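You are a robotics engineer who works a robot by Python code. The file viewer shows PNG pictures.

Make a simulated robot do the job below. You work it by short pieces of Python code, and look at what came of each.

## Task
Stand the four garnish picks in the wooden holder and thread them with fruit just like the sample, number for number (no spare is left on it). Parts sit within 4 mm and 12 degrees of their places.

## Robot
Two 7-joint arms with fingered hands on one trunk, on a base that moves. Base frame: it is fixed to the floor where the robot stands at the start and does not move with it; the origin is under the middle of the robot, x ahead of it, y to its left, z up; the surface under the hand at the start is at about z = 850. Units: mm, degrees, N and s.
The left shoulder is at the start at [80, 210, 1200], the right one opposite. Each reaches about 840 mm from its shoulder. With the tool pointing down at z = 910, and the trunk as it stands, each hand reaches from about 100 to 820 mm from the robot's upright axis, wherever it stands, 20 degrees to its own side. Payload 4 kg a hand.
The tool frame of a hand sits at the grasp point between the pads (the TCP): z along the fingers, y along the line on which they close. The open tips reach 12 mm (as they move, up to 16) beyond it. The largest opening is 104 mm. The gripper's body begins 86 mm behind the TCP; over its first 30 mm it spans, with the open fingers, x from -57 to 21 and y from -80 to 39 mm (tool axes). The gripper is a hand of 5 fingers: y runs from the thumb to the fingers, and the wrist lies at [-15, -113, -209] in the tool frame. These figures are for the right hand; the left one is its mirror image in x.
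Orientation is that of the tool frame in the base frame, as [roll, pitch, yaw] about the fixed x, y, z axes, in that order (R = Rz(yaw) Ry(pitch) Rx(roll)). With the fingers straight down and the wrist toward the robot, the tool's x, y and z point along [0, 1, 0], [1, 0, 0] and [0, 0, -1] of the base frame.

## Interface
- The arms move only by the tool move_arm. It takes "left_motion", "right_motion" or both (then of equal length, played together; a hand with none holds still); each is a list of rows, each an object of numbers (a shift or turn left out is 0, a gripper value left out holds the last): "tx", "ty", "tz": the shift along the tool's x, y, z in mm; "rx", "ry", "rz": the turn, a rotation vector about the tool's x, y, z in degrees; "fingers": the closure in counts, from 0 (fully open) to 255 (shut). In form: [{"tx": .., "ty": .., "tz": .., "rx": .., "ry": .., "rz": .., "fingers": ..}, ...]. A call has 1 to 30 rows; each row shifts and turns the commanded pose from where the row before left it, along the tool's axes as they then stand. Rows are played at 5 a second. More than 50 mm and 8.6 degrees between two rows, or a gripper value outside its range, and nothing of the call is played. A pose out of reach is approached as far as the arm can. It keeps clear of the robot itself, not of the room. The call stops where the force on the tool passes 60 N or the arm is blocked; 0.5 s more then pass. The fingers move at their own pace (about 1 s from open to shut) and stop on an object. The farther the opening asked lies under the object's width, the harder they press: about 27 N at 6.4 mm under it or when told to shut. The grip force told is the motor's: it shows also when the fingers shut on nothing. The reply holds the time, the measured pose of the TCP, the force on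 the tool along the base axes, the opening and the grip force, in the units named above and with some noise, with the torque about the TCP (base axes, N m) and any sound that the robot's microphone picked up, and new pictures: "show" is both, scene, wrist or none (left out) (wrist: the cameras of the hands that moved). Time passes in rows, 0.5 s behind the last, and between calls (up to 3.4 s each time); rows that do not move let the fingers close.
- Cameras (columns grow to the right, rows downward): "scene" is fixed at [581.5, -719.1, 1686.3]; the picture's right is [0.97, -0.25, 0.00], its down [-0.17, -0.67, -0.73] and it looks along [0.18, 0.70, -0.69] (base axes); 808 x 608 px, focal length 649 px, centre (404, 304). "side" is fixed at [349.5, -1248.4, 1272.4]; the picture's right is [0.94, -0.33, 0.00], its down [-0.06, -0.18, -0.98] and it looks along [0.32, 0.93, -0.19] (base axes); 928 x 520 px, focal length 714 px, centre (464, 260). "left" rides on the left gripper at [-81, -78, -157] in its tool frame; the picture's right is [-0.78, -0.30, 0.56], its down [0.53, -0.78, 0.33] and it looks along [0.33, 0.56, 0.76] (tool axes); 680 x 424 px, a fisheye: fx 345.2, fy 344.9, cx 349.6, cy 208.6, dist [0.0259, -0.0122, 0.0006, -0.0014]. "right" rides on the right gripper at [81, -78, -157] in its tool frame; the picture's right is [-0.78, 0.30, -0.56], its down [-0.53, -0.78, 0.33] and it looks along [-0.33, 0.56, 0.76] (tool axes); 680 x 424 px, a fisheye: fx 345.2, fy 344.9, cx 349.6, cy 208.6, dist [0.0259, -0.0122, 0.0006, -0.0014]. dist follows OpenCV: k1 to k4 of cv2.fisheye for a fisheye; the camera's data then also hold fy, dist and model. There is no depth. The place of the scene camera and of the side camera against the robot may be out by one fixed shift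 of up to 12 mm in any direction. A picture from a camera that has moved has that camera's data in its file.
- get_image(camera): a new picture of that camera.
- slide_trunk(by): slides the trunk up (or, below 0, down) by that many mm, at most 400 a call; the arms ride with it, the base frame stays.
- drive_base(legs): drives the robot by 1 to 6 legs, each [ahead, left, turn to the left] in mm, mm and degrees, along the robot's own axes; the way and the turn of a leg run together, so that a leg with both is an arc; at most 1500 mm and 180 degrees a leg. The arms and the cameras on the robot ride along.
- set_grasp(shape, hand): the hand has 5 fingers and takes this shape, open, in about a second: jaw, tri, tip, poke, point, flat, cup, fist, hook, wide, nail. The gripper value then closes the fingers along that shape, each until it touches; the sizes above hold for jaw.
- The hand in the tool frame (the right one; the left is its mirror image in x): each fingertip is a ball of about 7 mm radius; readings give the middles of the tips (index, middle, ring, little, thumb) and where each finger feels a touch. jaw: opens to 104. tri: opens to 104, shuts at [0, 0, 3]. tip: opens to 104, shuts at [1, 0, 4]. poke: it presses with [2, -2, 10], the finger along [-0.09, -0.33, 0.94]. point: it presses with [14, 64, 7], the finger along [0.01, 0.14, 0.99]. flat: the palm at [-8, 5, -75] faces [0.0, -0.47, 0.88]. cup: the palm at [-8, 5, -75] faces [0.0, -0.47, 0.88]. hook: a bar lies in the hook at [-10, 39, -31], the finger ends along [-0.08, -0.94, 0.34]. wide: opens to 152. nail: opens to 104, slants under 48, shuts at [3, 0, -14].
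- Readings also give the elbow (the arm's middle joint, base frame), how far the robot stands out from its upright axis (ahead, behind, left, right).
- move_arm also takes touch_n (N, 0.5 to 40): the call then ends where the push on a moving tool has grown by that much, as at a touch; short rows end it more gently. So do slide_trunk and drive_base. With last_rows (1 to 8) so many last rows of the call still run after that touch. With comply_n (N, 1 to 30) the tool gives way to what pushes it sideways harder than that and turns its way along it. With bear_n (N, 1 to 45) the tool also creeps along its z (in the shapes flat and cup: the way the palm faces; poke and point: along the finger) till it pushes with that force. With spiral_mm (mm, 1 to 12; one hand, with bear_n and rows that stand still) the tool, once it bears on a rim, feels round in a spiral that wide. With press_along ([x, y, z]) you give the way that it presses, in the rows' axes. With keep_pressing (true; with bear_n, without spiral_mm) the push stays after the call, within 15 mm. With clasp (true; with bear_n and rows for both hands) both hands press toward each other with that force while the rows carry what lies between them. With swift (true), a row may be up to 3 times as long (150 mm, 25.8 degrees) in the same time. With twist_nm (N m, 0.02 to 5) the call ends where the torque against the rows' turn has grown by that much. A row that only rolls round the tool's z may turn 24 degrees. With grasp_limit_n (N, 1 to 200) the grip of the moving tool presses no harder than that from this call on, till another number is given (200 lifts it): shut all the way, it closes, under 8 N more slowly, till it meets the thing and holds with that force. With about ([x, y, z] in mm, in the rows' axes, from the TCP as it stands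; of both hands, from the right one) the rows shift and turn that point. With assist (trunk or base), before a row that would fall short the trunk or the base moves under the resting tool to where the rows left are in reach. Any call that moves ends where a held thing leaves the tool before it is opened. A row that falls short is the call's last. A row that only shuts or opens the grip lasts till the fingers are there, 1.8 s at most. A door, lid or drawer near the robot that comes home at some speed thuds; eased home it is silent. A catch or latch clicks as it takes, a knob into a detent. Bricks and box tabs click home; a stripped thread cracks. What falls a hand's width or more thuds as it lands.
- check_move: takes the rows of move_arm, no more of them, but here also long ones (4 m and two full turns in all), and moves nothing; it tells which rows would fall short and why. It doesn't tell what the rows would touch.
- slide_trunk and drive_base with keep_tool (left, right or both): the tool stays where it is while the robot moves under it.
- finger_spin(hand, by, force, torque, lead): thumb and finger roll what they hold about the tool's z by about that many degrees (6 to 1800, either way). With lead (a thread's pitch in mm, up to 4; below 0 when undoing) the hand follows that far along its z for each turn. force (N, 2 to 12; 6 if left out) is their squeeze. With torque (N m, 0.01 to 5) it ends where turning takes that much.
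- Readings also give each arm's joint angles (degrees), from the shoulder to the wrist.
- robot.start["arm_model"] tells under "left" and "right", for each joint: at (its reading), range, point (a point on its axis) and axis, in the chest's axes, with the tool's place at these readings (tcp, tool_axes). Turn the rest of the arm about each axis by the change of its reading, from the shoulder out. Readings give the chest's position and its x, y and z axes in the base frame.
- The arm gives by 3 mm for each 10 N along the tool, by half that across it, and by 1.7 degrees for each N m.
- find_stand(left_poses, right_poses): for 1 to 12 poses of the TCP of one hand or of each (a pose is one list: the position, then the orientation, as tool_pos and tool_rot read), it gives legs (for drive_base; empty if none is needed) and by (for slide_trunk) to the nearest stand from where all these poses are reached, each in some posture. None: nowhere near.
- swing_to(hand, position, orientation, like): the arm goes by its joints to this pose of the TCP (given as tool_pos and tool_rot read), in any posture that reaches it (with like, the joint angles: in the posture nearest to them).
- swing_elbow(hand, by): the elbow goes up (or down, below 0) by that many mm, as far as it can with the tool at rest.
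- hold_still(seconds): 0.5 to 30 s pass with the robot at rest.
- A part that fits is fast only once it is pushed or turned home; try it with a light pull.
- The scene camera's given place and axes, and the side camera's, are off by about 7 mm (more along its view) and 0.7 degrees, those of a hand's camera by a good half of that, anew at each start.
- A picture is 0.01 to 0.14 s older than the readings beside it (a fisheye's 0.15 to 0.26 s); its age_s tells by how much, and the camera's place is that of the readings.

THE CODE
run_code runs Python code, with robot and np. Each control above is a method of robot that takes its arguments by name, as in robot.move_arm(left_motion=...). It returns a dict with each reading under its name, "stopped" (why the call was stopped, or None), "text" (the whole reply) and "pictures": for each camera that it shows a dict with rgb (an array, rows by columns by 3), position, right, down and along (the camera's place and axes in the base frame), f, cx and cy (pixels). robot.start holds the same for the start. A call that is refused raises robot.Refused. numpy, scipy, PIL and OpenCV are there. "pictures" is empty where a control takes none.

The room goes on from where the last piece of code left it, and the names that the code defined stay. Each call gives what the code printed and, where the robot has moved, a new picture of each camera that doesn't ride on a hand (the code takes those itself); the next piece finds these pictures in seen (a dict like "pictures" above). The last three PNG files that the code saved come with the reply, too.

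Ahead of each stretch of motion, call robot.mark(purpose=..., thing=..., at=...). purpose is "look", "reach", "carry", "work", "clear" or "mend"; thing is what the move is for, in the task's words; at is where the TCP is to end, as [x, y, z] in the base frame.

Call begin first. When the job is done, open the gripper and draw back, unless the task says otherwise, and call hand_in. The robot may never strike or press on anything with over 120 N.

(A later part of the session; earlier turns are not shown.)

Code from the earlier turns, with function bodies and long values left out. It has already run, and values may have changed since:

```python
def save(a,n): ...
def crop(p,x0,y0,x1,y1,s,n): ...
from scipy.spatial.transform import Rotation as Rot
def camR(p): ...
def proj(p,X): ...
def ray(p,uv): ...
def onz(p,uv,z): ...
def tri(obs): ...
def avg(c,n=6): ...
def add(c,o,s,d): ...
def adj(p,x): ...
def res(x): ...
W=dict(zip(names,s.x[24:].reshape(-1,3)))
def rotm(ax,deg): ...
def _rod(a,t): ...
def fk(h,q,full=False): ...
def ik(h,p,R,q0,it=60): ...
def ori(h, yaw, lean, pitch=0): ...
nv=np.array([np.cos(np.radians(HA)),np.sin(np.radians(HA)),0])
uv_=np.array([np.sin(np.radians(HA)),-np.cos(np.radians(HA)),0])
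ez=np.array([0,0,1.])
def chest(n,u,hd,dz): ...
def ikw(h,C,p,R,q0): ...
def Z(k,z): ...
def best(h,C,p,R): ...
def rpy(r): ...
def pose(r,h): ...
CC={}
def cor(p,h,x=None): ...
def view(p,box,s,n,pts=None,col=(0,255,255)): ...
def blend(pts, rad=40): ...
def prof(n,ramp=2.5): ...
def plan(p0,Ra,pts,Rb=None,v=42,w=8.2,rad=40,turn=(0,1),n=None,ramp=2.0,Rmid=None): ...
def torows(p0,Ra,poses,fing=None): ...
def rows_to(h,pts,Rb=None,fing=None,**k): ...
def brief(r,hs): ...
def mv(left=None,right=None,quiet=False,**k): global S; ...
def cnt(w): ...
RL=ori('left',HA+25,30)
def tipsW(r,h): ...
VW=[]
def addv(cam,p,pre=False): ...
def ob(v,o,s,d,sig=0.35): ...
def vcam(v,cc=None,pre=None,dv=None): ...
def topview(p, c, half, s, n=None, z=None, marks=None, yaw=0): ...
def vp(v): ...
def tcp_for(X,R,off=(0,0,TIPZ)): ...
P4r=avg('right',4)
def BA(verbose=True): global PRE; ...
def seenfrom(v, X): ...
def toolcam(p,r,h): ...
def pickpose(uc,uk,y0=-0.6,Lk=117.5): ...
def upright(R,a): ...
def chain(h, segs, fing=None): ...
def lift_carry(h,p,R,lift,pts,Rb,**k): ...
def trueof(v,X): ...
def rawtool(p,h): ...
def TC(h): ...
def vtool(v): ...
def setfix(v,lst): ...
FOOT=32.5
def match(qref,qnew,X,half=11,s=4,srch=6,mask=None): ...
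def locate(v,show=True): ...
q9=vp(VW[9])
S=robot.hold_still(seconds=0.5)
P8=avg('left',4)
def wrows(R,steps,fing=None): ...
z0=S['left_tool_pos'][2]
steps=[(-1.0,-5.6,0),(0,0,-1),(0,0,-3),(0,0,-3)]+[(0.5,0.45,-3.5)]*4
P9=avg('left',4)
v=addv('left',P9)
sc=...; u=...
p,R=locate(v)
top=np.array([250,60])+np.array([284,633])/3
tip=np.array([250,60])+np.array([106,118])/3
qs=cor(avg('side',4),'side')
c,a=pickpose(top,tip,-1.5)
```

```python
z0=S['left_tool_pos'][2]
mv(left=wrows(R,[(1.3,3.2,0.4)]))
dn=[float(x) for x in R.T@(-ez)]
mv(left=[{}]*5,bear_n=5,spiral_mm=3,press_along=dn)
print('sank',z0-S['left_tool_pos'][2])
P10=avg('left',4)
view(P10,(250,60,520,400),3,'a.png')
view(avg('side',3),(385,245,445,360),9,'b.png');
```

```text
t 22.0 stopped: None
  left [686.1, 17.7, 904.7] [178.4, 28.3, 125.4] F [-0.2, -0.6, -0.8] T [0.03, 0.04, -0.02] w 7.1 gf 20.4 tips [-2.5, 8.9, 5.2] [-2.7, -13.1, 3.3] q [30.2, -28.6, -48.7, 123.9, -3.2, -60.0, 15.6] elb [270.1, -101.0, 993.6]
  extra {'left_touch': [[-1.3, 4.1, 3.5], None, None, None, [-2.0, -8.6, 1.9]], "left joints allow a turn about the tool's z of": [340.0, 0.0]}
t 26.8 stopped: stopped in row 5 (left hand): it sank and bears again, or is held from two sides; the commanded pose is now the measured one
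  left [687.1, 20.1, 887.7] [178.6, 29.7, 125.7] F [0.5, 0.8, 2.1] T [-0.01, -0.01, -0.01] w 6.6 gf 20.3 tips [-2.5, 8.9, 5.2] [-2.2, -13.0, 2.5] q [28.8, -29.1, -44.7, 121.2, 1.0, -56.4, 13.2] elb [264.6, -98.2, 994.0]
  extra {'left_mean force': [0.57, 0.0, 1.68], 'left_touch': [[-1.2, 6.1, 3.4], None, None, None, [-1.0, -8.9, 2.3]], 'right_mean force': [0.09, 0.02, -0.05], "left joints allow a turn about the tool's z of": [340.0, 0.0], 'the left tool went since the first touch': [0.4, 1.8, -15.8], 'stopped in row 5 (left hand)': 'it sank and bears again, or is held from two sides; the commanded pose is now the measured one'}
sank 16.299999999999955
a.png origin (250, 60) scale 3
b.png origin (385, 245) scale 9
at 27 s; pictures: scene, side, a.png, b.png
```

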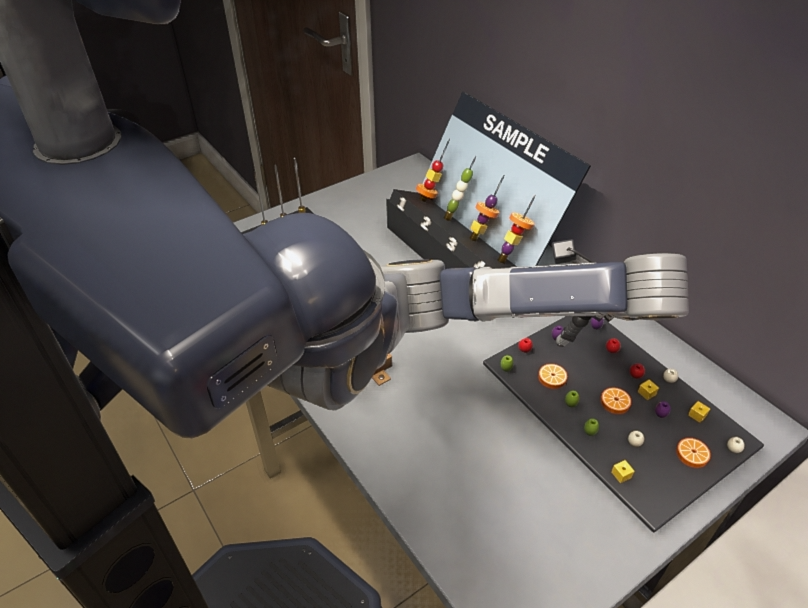

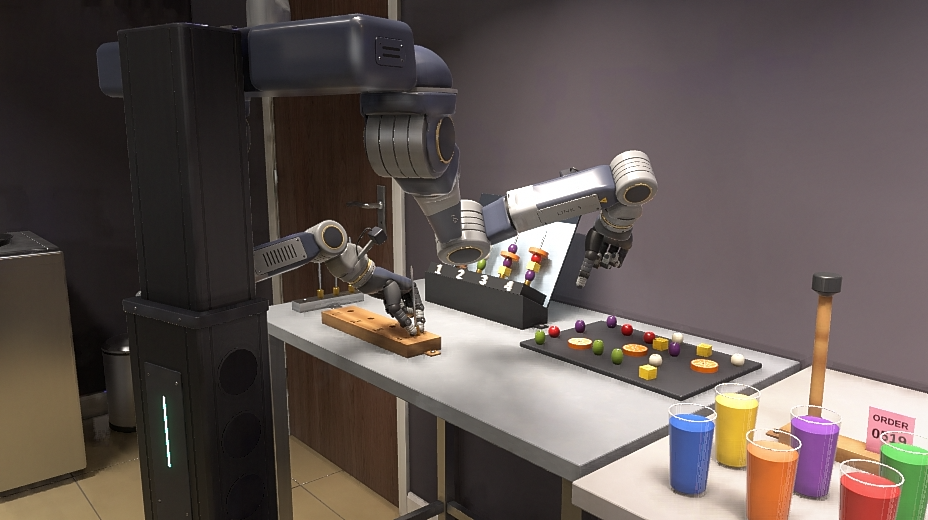

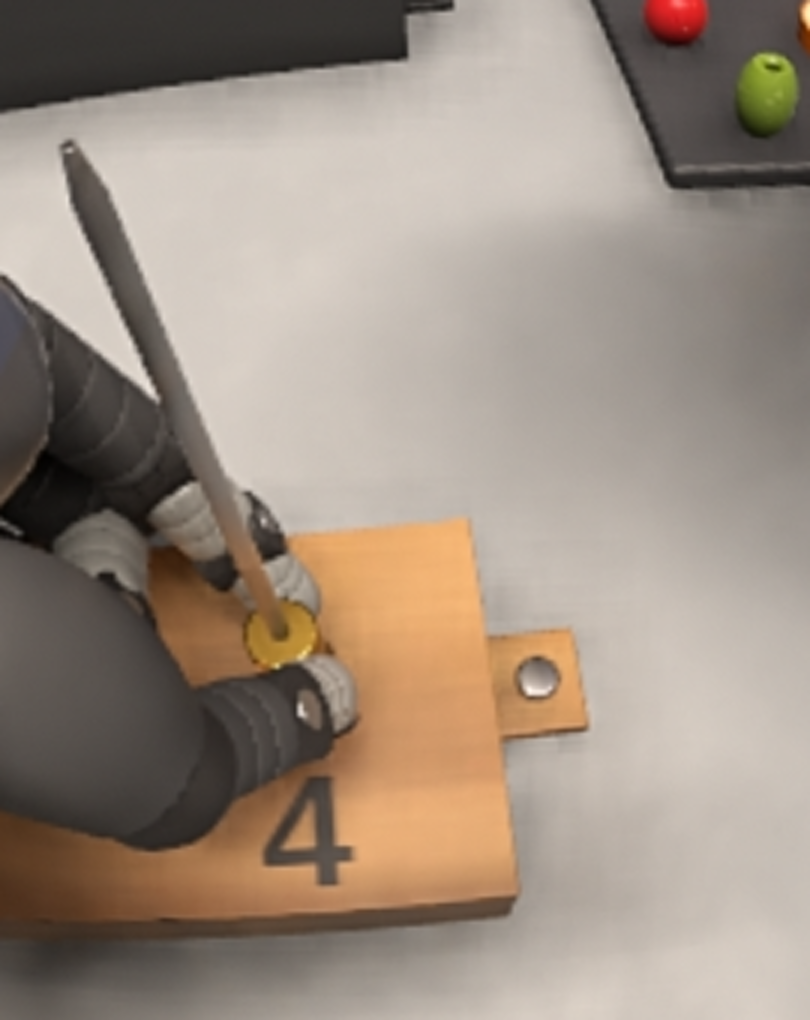

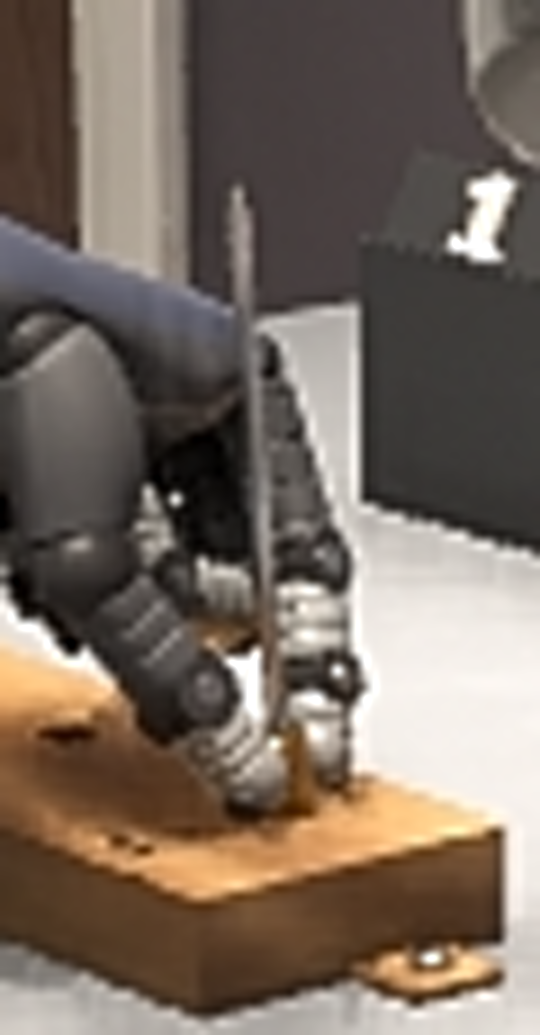

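```python
v=addv('left',P10)
ob(v,(250,60),3,dict(F4=(469,519),N4=(519,893),S4=(538,678),B4=(408,58),G1=(767,94)),0.45)
u,sc=match(q9,vp(v),W['D4']); v['obs']['D4']=(u,0.35)
CMD={'left':locate(v)}
print(CMD['left'][0])
t,R=pose(S,'right'); t2,R2=rawtool(P4r,'right'); CMD['right']=(Z('O1',0)*0+np.array([971.3,-103,991.5]),R)
def estpose(h):
    # mean of tool reading and camera reading
    t,R=pose(S,h); t2,R2=rawtool(robot.get_image(camera=h)['pictures'][h],h)
    return (t+t2)/2,Rot.from_matrix([R,R2]).mean().as_matrix()
def go(h,poses,fing=None,tail=0,check=False,**k):
    p,R=CMD[h]; rows=torows(p,R,poses,fing)+[{}]*tail
    if check:
        t=robot.check_move(**{h+'_motion':rows})['text']
        if 'every row is in reach' not in t: raise Exception(t)
    mv(**{h:rows},**k)
    CMD[h]=estpose(h) if (S['stopped'] or 'bear_n' in k) else poses[-1]
def path(h,pts,Rb=None,start=None,**k):
    p,R=start or CMD[h]; return plan(p,R,pts,Rb,**k)
def rebase(h,vis,gain):
    p,R=CMD[h]; d=Rot.from_matrix(vis[1]@R.T).as_rotvec()
    print('vis-cmd',vis[0]-p,np.degrees(d)); CMD[h]=(p+gain*(vis[0]-p),Rot.from_rotvec(d*gain*0.5).as_matrix()@R)
def mark(pu,th,at): robot.mark(purpose=pu,thing=th,at=[round(float(x),1) for x in at])
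def release_and_reach(k):
    p,R=CMD['left']
    mark('clear','garnish pick',p-R[:,2]*45)
    go('left',[(p,R)],fing=cnt(34),quiet=True)
    g=tcp_for(W[k]-6.5*ez,RL); pre=g-RL[:,2]*30
    top_=g-RL[:,2]*120+ez*45
    mark('reach','garnish pick',g)
    ps=path('left',[p-R[:,2]*60,np.r_[(p[:2]*0.25+top_[:2]*0.75),1040],top_,pre],RL,rad=60,turn=(0.1,0.8),ramp=3)
    go('left',ps,tail=1,check=True)
release_and_reach('Cb')
P11=avg('left',4)
view(cor(P11,'left'),(290,40,680,400),3,'a.png',W)
view(cor(avg('side',3),'side'),(385,245,445,360),9,'b.png',dict(c=W['H4']+ez*16.5,k=W['H4']+ez*134));
```

```text
dv [ 0.32  0.16 -0.19  0.01 -0.05 -0.03] {'F4': 0.2, 'N4': 0.2, 'S4': 0.1, 'B4': 0.1, 'G1': 0.3, 'D4': 0.2}
[687.87  19.13 888.09]
t 33.1 stopped: None
  left [544.6, 402.7, 916.0] [179.7, 29.9, 136.5] F [0.0, 0.0, 0.1] T [0.0, -0.02, 0.0] w 33.9 gf 0.0 tips [0.1, 24.4, 3.8] [0.5, -24.9, 3.8] q [57.5, 21.7, -12.6, 90.1, 46.9, -89.3, -15.8] elb [332.6, 131.0, 963.1]
  extra {"left joints allow a turn about the tool's z of": [110.0, -80.0]}
a.png origin (290, 40) scale 3
b.png origin (385, 245) scale 9
at 33 s; pictures: scene, side, a.png, b.png
```

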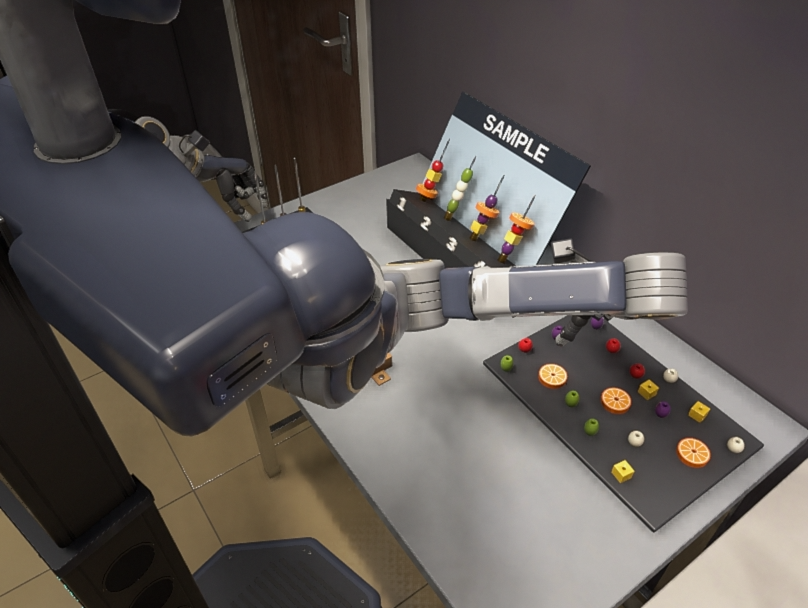

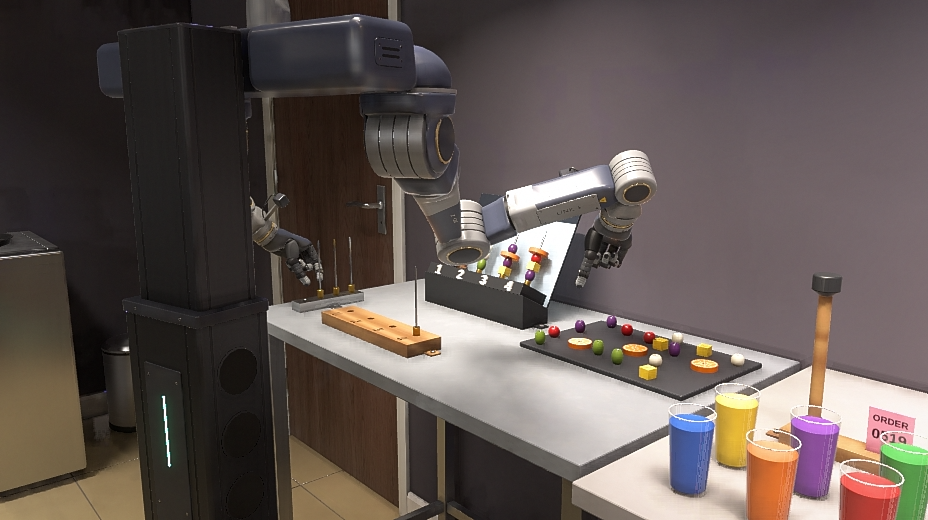

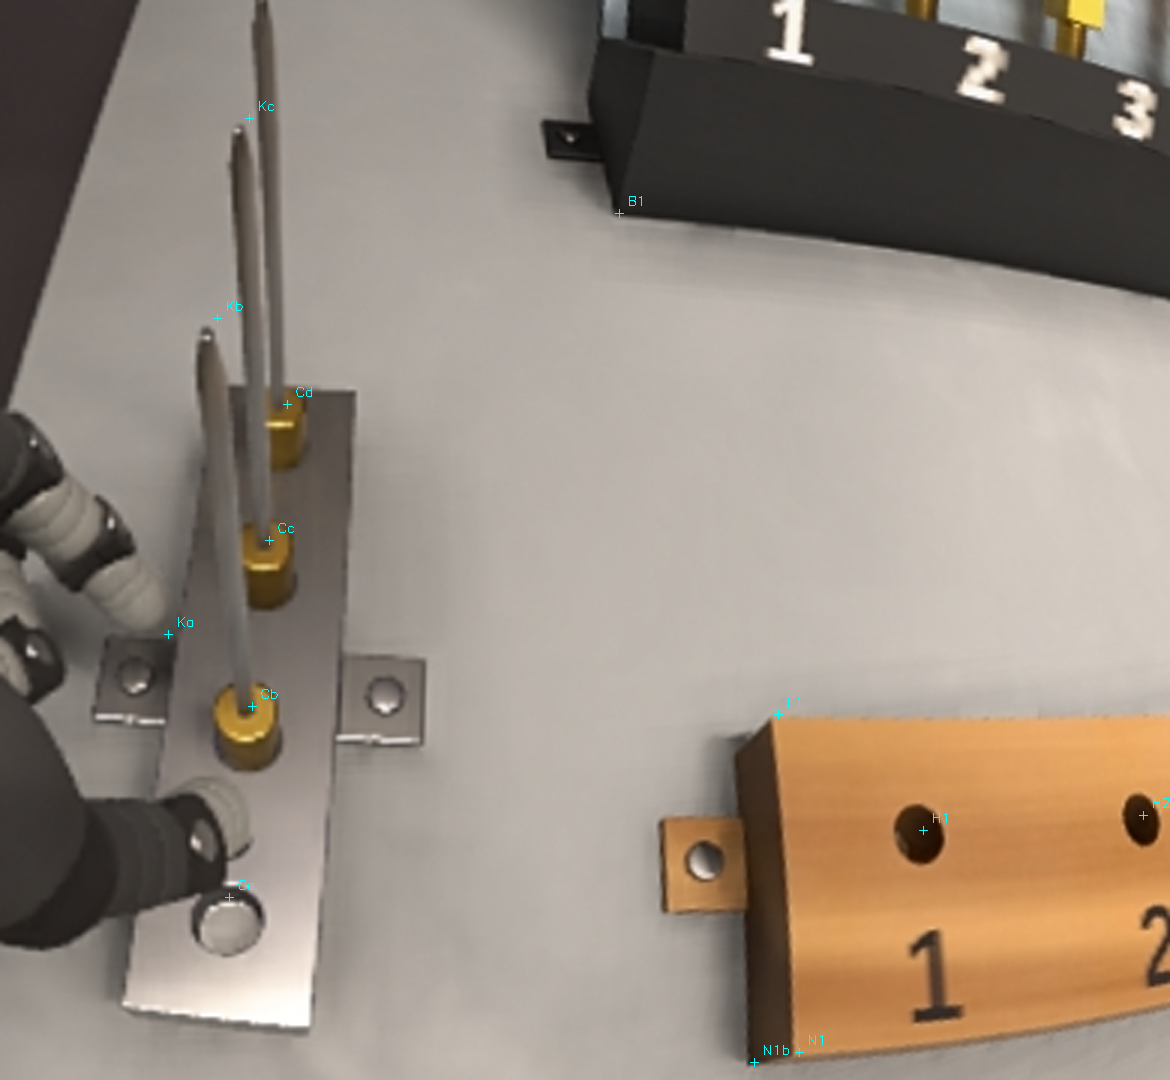

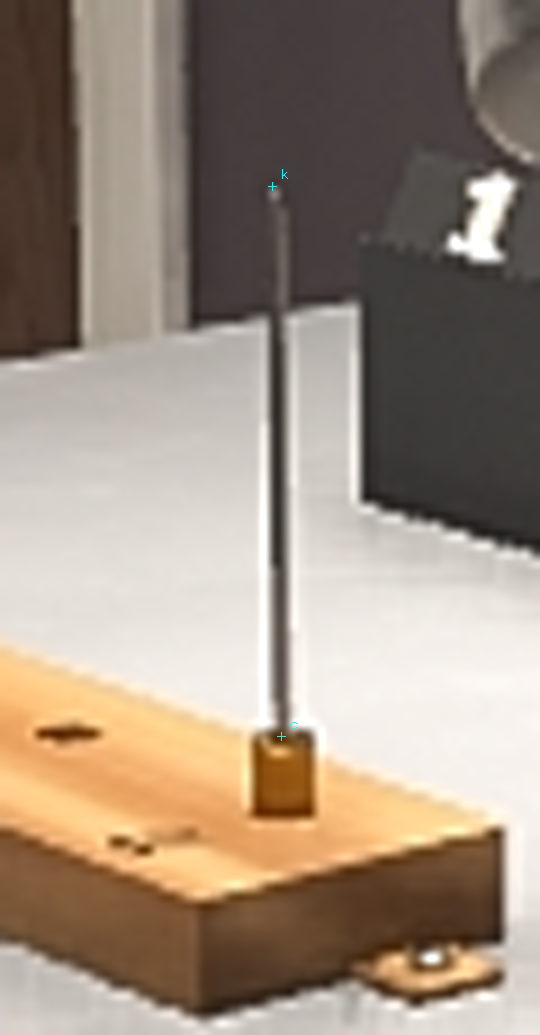

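```python
v=addv('left',P11)
ob(v,(290,40),3,dict(Cb=(245,708),Cc=(264,543),Kb=(207,331),Kc=(240,128),H1=(919,834),H2=(1141,819),F1=(774,717),N1=(794,1057),N1b=(750,1067),B1=(617,215)),0.45)
v11=v
BA(False); TL=TC('left'); print(CC['left'],W['Cb'],W['H1'],W['H4'],v['dv'])
rebase('left',vtool(v),0.4)
def grasp_pick(k,lim):
    g=tcp_for(W[k]-6.5*ez,RL,(-0.6,-0.6,3.2))
    ps=path('left',[g],RL,v=14)
    go('left',ps+[ps[-1]],fing=[cnt(27)]*len(ps)+[255],grasp_limit_n=lim,tail=1)
grasp_pick('Cb',12)
P12=avg('left',4)
view(cor(P12,'left'),(250,40,680,400),3,'a.png',W);
```

```text
[ 4.34 -1.91 -4.3  -0.12  0.11 -0.  ] [558.87 392.74 890.43] [601.19 233.8  876.58] [687.03  16.89 876.57] [ 0.95 -0.72  0.58  0.02  0.1   0.02]
vis-cmd [-2.47 -1.67  3.87] [ 0.26 -0.05  0.17]
t 36.0 stopped: None
  left [557.3, 395.3, 886.3] [179.7, 29.9, 136.5] F [-0.4, 0.3, 0.2] T [0.01, 0.03, -0.02] w 7.6 gf 12.0 tips [-2.0, 11.0, 4.9] [0.3, -12.4, 2.9] q [56.1, 18.3, -13.2, 88.4, 45.9, -84.5, -18.1] elb [336.9, 114.2, 956.3]
  extra {'left_mean force': [-0.02, 0.14, 0.08], 'left_touch': [[-2.3, 6.1, 5.5], None, None, None, [-0.7, -8.0, 3.0]], 'right_mean force': [0.06, -0.03, 0.01], "left joints allow a turn about the tool's z of": [110.0, -90.0]}
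a.png origin (250, 40) scale 3
at 36 s; pictures: scene, side, a.png
```

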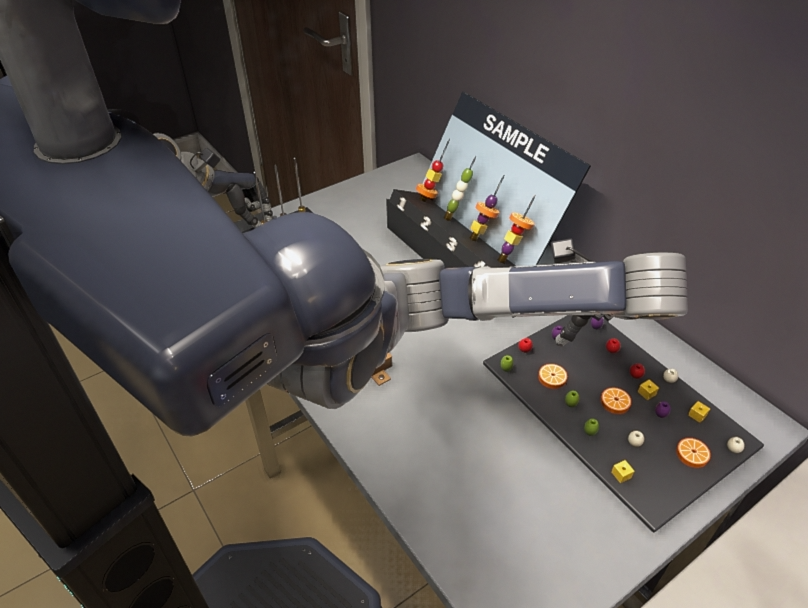

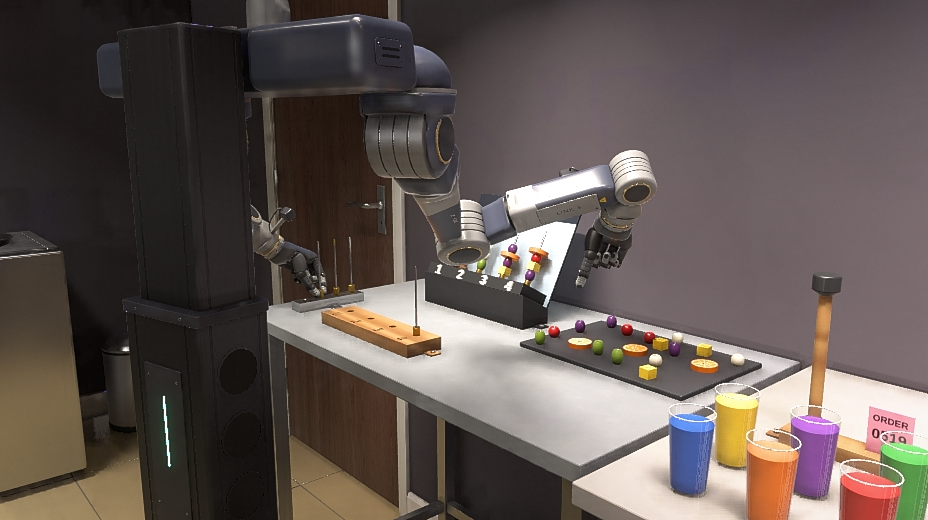

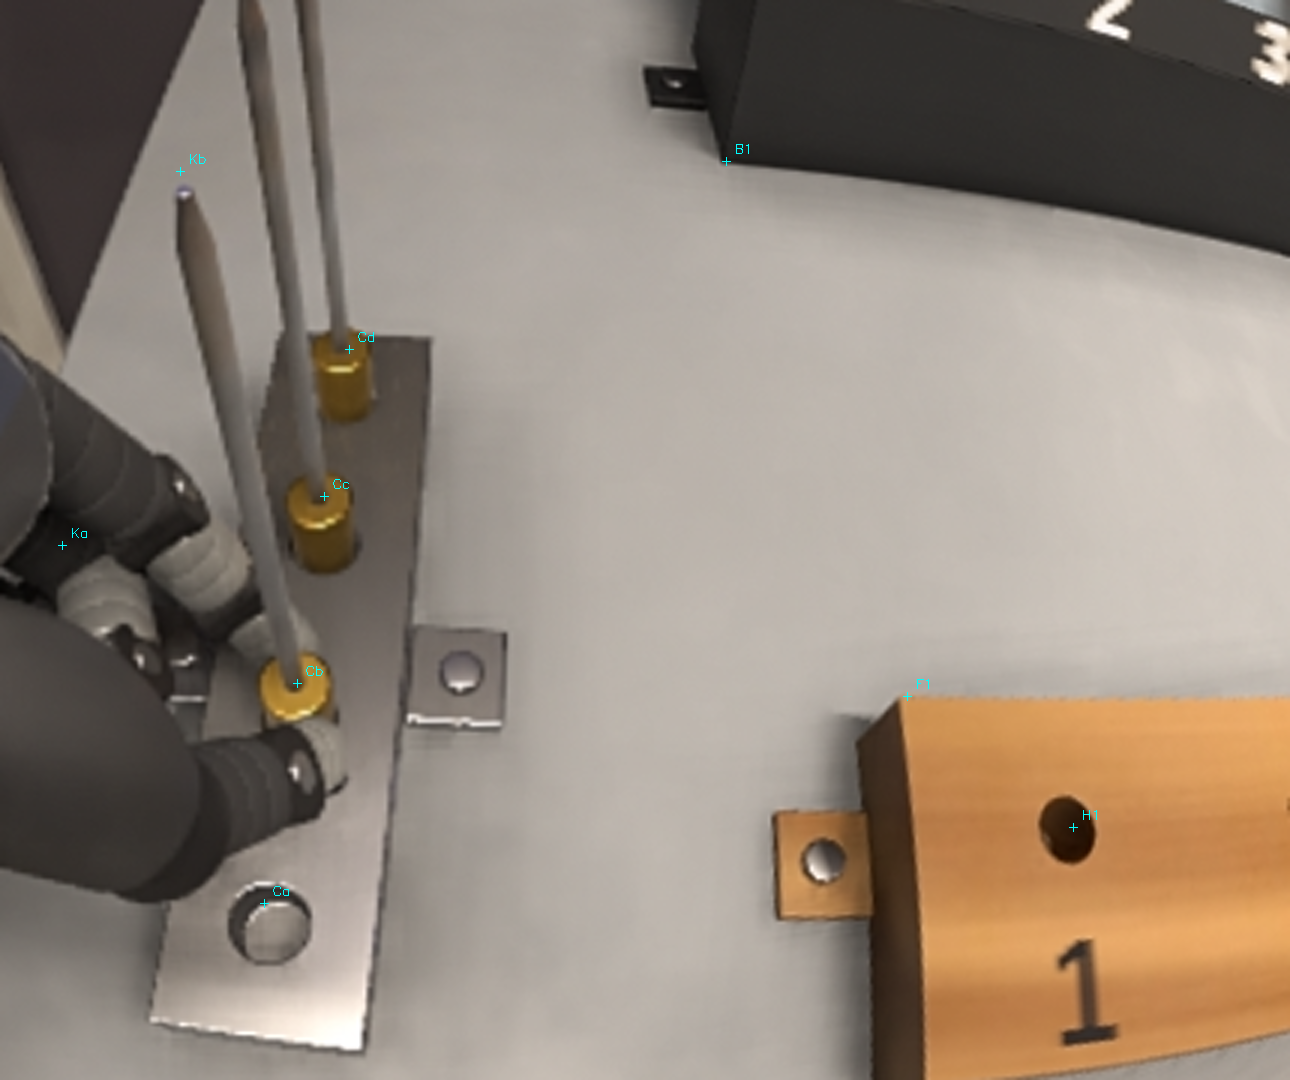

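```python
v=addv('left',P12)
ob(v,(250,40),3,dict(Cc=(320,497),Cd=(341,347),H1=(1067,830),F1=(903,699),B1=(724,162)),0.45)
rebase('left',locate(v),0.8)
c,a=pickpose(np.array([250,40])+np.array([296,686])/3,np.array([250,40])+np.array([184,193])/3,-1.0); print(c,a,CMD['left'][1]@a)
def carry_pick(hk,c,a):
    p,R=CMD['left']; Ru=rotm(ez,-10)@upright(R,a); bot=c-a*FOOT
    end=W[hk]+ez*12-uv_*24-Ru@bot
    ps=[(p+ez*z,R) for z in (4,12,24)]
    ps+=path('left',[p+ez*42-nv*32+uv_*25,end+ez*14-uv_*45,end],Ru,start=ps[-1],rad=35,ramp=3)
    mark('carry','garnish pick',W[hk]-ez*16-Ru@bot)
    go('left',ps,tail=1,check=True)
carry_pick('H3',c,a)
P13=avg('left',4)
view(cor(P13,'left'),(250,40,680,424),3,'a.png',W);
```

```text
dv [ 0.69 -0.76 -0.13 -0.15 -0.02  0.07] {'Cc': 0.6, 'Cd': 1.4, 'H1': 0.4, 'F1': 0.4, 'B1': 0.3}
vis-cmd [-0.85 -0.85  0.23] [ 0.11 -0.13  0.16]
[-5.23 -1.   -3.24] [-0.5  -0.04 -0.87] [-0.03 -0.03  1.  ]
t 39.8 stopped: None
  left [649.8, 113.6, 913.4] [-177.4, 29.7, 127.8] F [0.2, 1.1, 0.0] T [0.02, -0.04, -0.03] w 7.6 gf 12.4 tips [-2.1, 11.2, 4.4] [-2.9, -12.0, 2.8] q [40.4, -17.3, -34.2, 125.4, 20.4, -78.1, 2.0] elb [312.0, -62.0, 969.2]
  extra {'left_touch': [[-2.7, 6.6, 5.0], None, None, None, [-3.3, -7.5, 3.6]], "left joints allow a turn about the tool's z of": [220.0, -60.0]}
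a.png origin (250, 40) scale 3
at 40 s; pictures: scene, side, a.png
```

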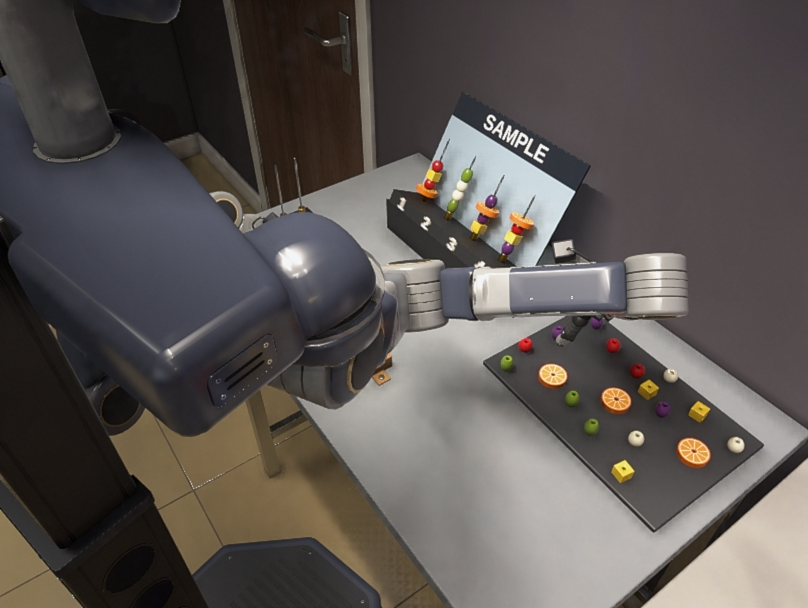

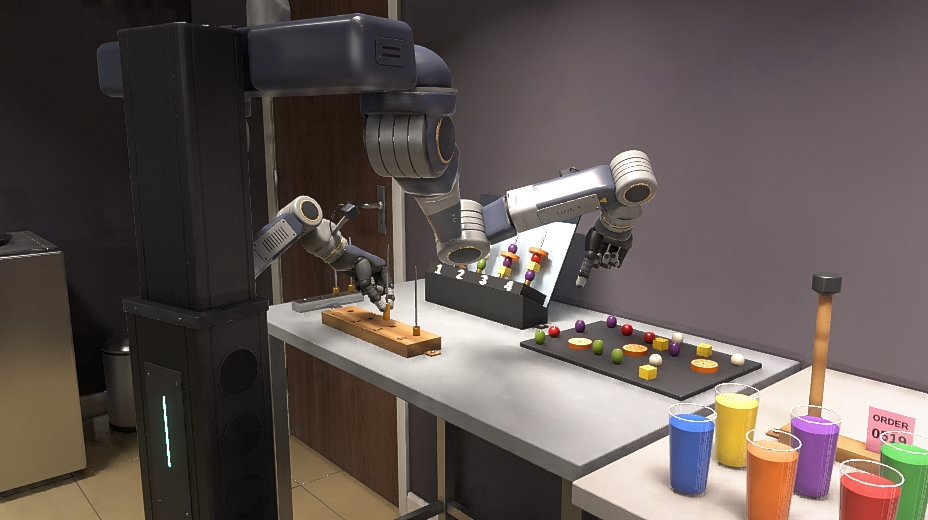

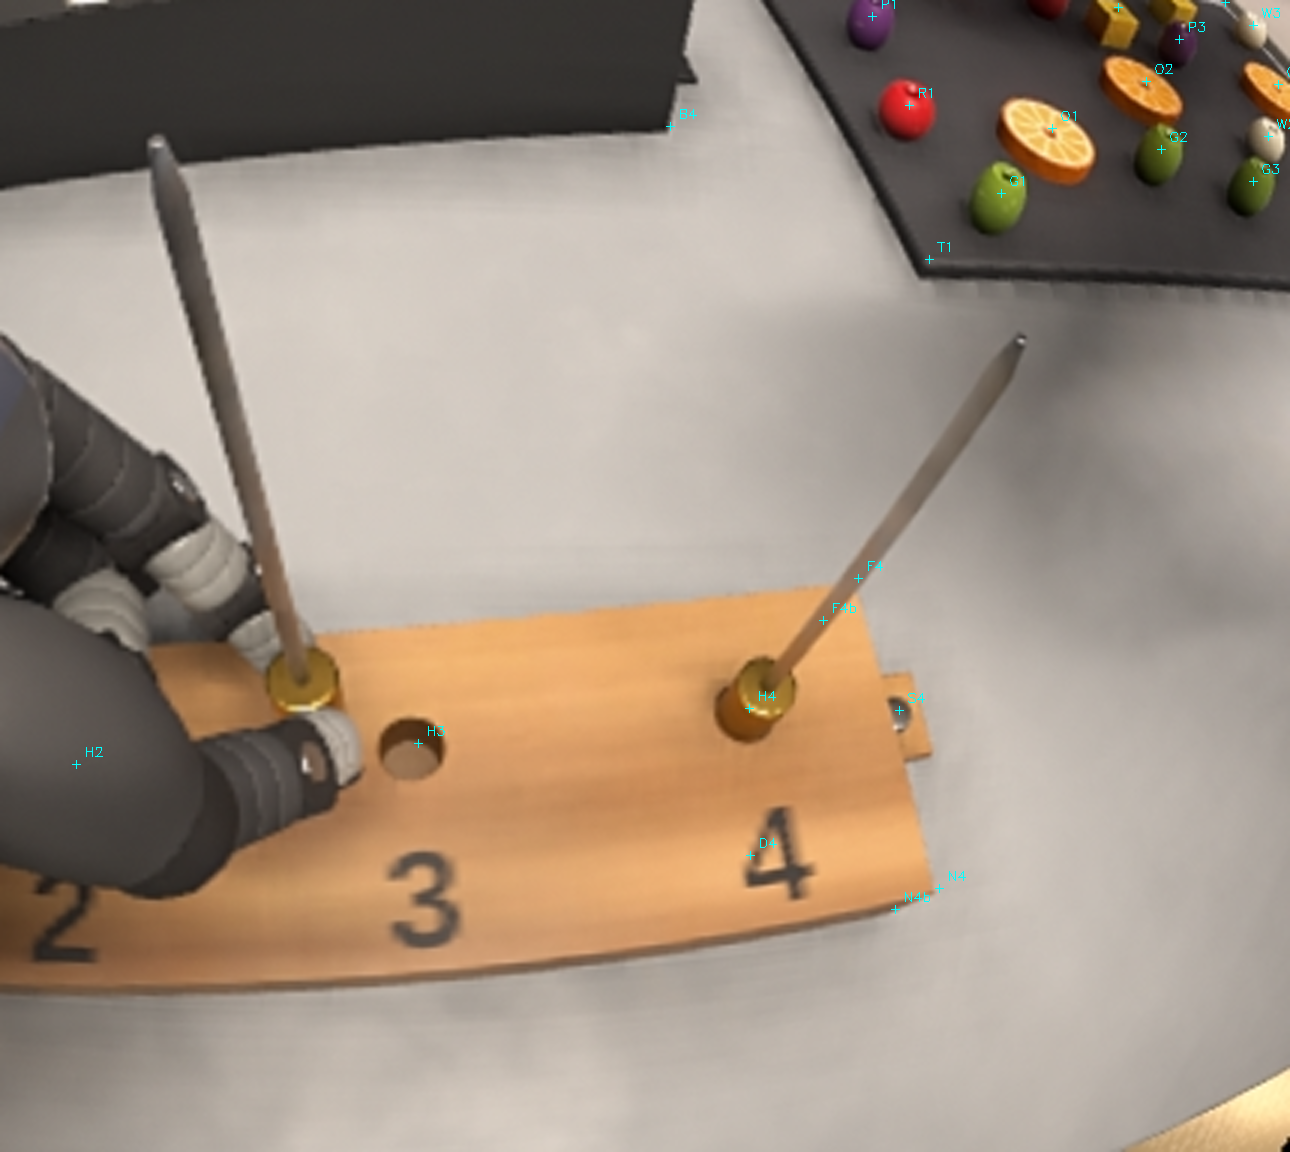

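```python
for vv in VW: vv['obs'].pop('D4',None)
W.pop('D4')
v=addv('left',P13)
ob(v,(250,40),3,dict(H3=(412,748),N4=(934,893),B4=(668,131),R1=(906,110),G1=(998,198),O1=(1049,133),G2=(1159,154),G3=(1251,186),O2=(1144,85),C4=(765,686),K4=(1021,341)),0.45)
BA(False); TL=TC('left'); print(CC['left'],W['H3'],v['dv'])
rebase('left',vtool(v),0.4)
c,a=pickpose(np.array([250,40])+np.array([303,678])/3,np.array([250,40])+np.array([157,143])/3,-0.8); print(c,a,vtool(v)[1]@a)
def hover_pick(hk,vref,c,a):
    q=vp(vref); H=W[hk]
    p,R=CMD['left']; Ru=Rot.from_matrix([R,upright(R,a)]).mean().as_matrix(); bot=c-a*FOOT
    end=H+ez*2.5-Ru@bot
    go('left',path('left',[end+ez*5-uv_*3,end],Ru,v=12,rad=8),tail=1)
    Pn=avg('left',4); v=addv('left',Pn); return v
vref=v
v=hover_pick('H3',vref,c,a)
view(vp(v),(250,40,680,424),3,'a.png',W);
```

```text
[ 4.3  -1.81 -4.17 -0.11  0.12 -0.03] [658.63  89.35 876.31] [ 0.45 -0.51  0.48 -0.07 -0.13 -0.01]
vis-cmd [ 0.13 -1.53 -0.97] [ 0.18  0.05 -0.03]
[-7.6  -0.8  -4.11] [-0.48  0.01 -0.88] [0.03 0.04 1.  ]
t 40.8 stopped: None
  left [657.0, 95.9, 904.8] [-179.1, 29.1, 127.0] F [0.7, 1.2, 2.1] T [0.04, -0.04, 0.01] w 7.6 gf 11.8 tips [-2.1, 11.2, 4.4] [-2.9, -12.0, 2.8] q [37.9, -21.7, -35.6, 125.0, 16.6, -72.1, 1.6] elb [299.4, -78.5, 979.4]
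  extra {'left_touch': [[-2.8, 6.7, 4.8], None, None, None, [-3.9, -6.3, 3.4]], "left joints allow a turn about the tool's z of": [230.0, -40.0]}
a.png origin (250, 40) scale 3
at 41 s; pictures: scene, side, a.png
```

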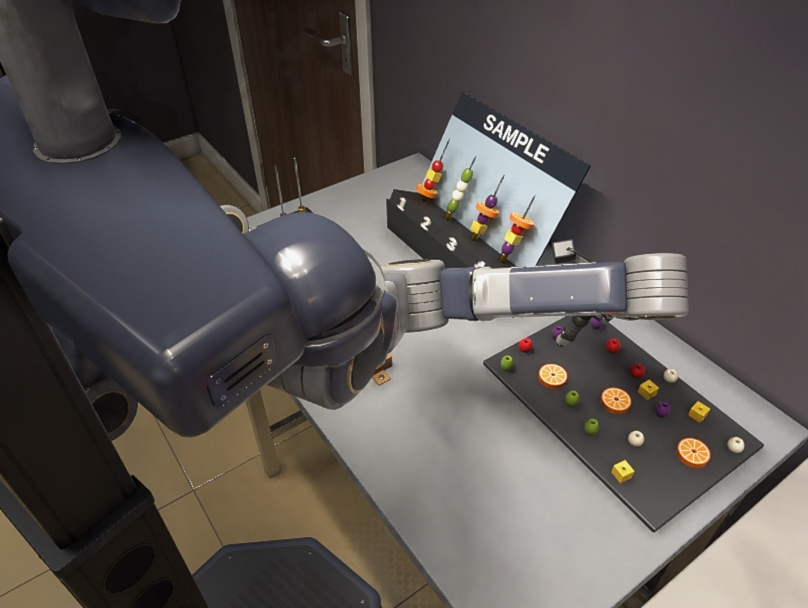

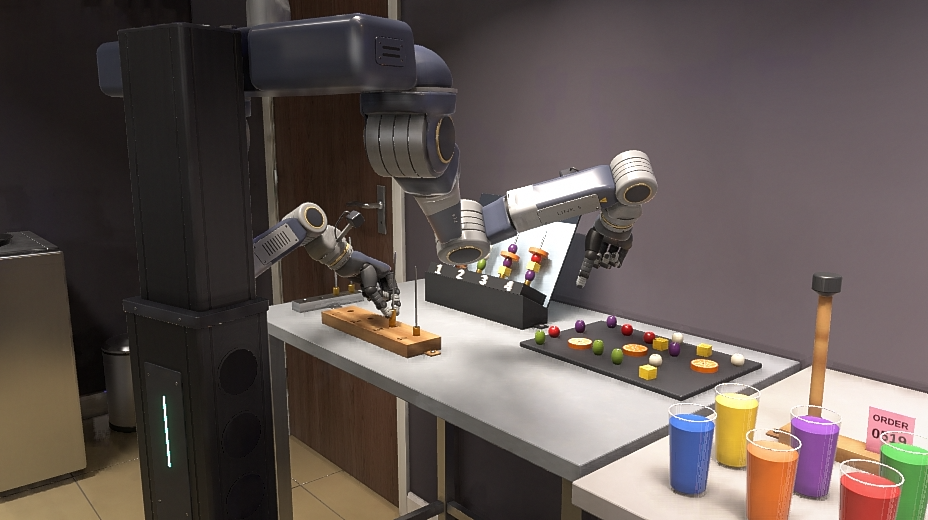

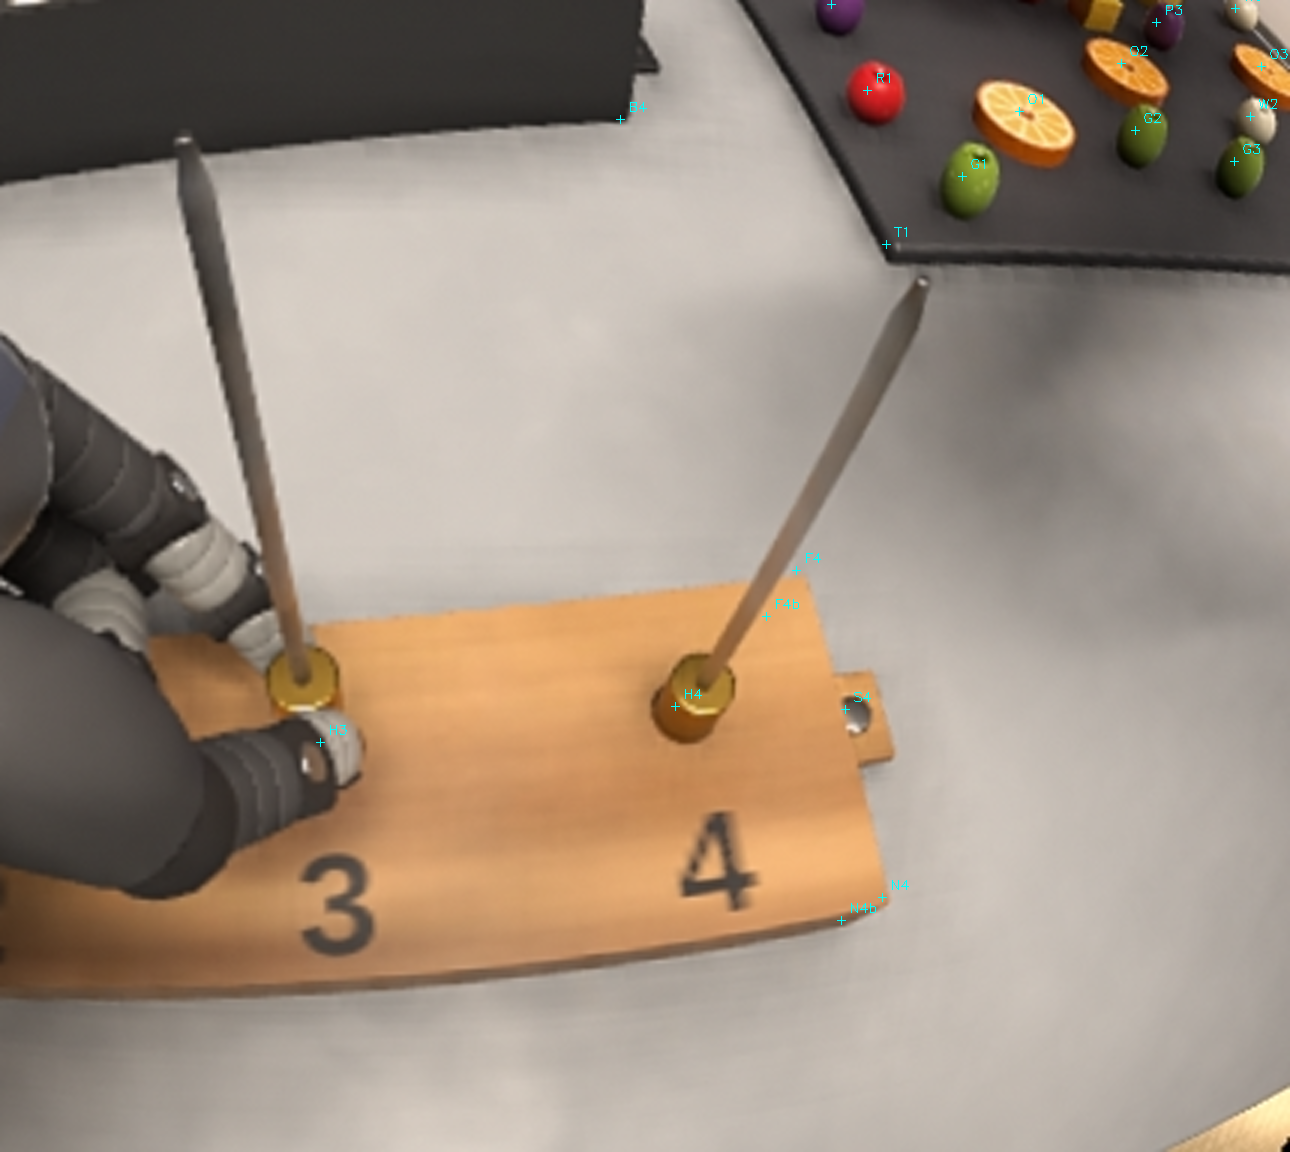

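```python
def loc_digits(v,vref,hks):
    q=vp(vref); tmp=[]
    for hk in hks:
        X=W[hk]-nv*35; u,sc=match(q,vp(v),X); print(hk,u,round(sc,2))
        if sc>0.75: W['_'+hk]=X; v['obs']['_'+hk]=(u,0.3); tmp.append('_'+hk)
    out=locate(v)
    for k in tmp: W.pop(k); v['obs'].pop(k)
    return out
ob(v,(250,40),3,dict(N4=(888,903),B4=(630,121),R1=(876,92),G1=(970,180),O1=(1027,116)),0.5)
p,R=loc_digits(v,vref,['H3','H4'])
ob(v,(250,40),3,dict(C4=(702,683),K4=(923,283)),0.45)
rebase('left',(p,R),0.9)
for y0 in (-1.5,-0.8,0):
    c,a=pickpose(np.array([250,40])+np.array([304,678])/3,np.array([250,40])+np.array([184,140])/3,y0); print(c,R@a,p+R@(c-FOOT*a)-W['H3'])
view(cor(avg('side',3),'side'),(375,300,410,335),20,'a.png',dict(H3=W['H3']))
view(cor(avg('right',4),'right'),(0,150,80,250),9,'b.png');
```

```text
H3 [362.82 342.68] 0.94
H4 [487.74 329.18] 0.99
dv [0.8  1.65 0.59 0.06 0.08 0.21] {'N4': 0.6, 'B4': 0.7, 'R1': 0.7, 'G1': 0.0, 'O1': 0.4, '_H3': 0.2, '_H4': 0.1}
vis-cmd [-0.3   1.42  1.52] [ 0.2   0.   -0.02]
[-8.38 -1.5  -5.26] [ 0.01 -0.01  1.  ] [-0.67  1.81  5.4 ]
[-7.68 -0.8  -3.9 ] [0.02 0.   1.  ] [-0.44  1.97  3.86]
[-6.89  0.   -2.34] [0.03 0.01 1.  ] [-0.2   2.13  2.12]
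a.png origin (375, 300) scale 20
b.png origin (0, 150) scale 9
at 41 s; pictures: a.png, b.png
```

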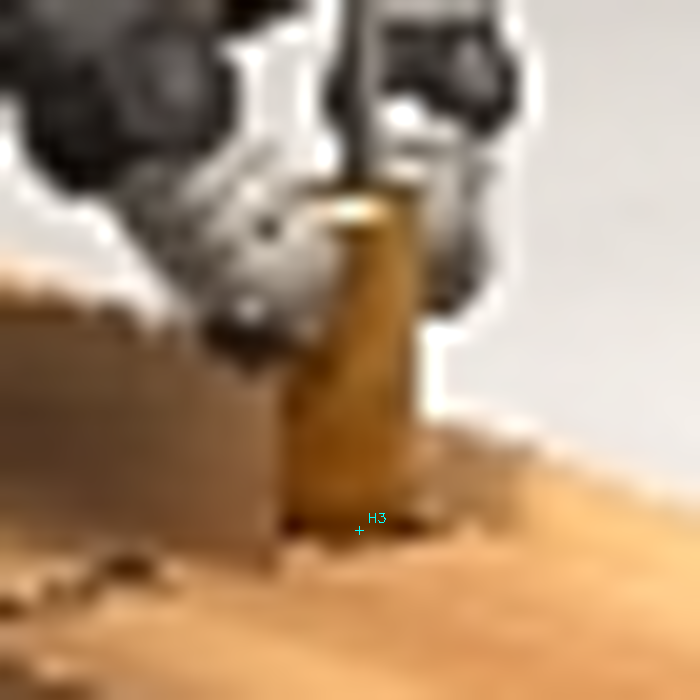

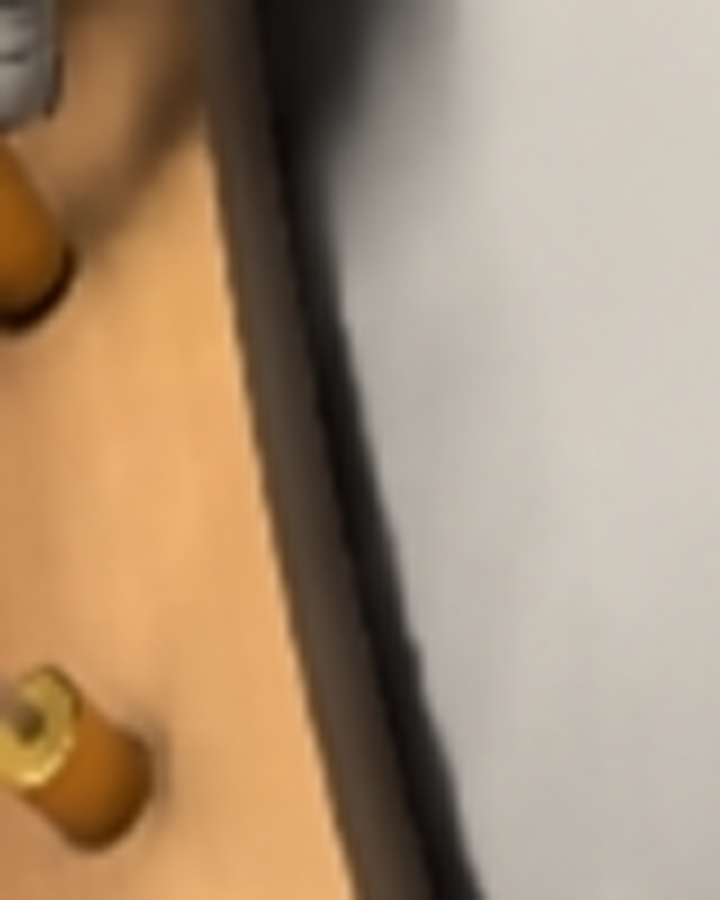

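```python
def seat_pick(d):
    p,R=CMD['left']; z0=S['left_tool_pos'][2]
    go('left',[(p+np.array(d,float),R)],quiet=True)
    go('left',[CMD['left']]*5,bear_n=4,spiral_mm=3,press_along=[float(x) for x in R.T@(-ez)])
    print('sank',z0-S['left_tool_pos'][2])
seat_pick((0.2,-1.9,0))
P15=avg('left',4)
view(cor(P15,'left'),(250,40,680,424),3,'a.png',W)
view(cor(avg('side',3),'side'),(365,245,445,360),8,'b.png',dict(c=W['H3']+ez*16.5,k=W['H3']+ez*134));
```

```text
t 45.9 stopped: stopped in row 5 (left hand): it sank and bears again, or is held from two sides; the commanded pose is now the measured one
  left [656.3, 94.6, 888.2] [-177.6, 30.3, 127.3] F [0.9, -0.7, 1.5] T [-0.04, -0.03, 0.0] w 7.7 gf 12.0 tips [-2.1, 11.2, 4.4] [-1.3, -11.7, 3.5] q [37.9, -21.9, -33.6, 121.9, 19.3, -70.8, -0.6] elb [297.6, -83.4, 977.0]
  extra {'left_mean force': [0.09, -0.34, 0.96], 'left_touch': [[-1.9, 7.1, 5.0], None, None, None, [-2.8, -6.4, 4.0]], 'right_mean force': [-0.18, -0.01, -0.06], "left joints allow a turn about the tool's z of": [220.0, -50.0], 'the left tool went since the first touch': [-0.8, 0.8, -16.9], 'stopped in row 5 (left hand)': 'it sank and bears again, or is held from two sides; the commanded pose is now the measured one'}
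sank 16.59999999999991
a.png origin (250, 40) scale 3
b.png origin (365, 245) scale 8
at 46 s; pictures: scene, side, a.png, b.png
```

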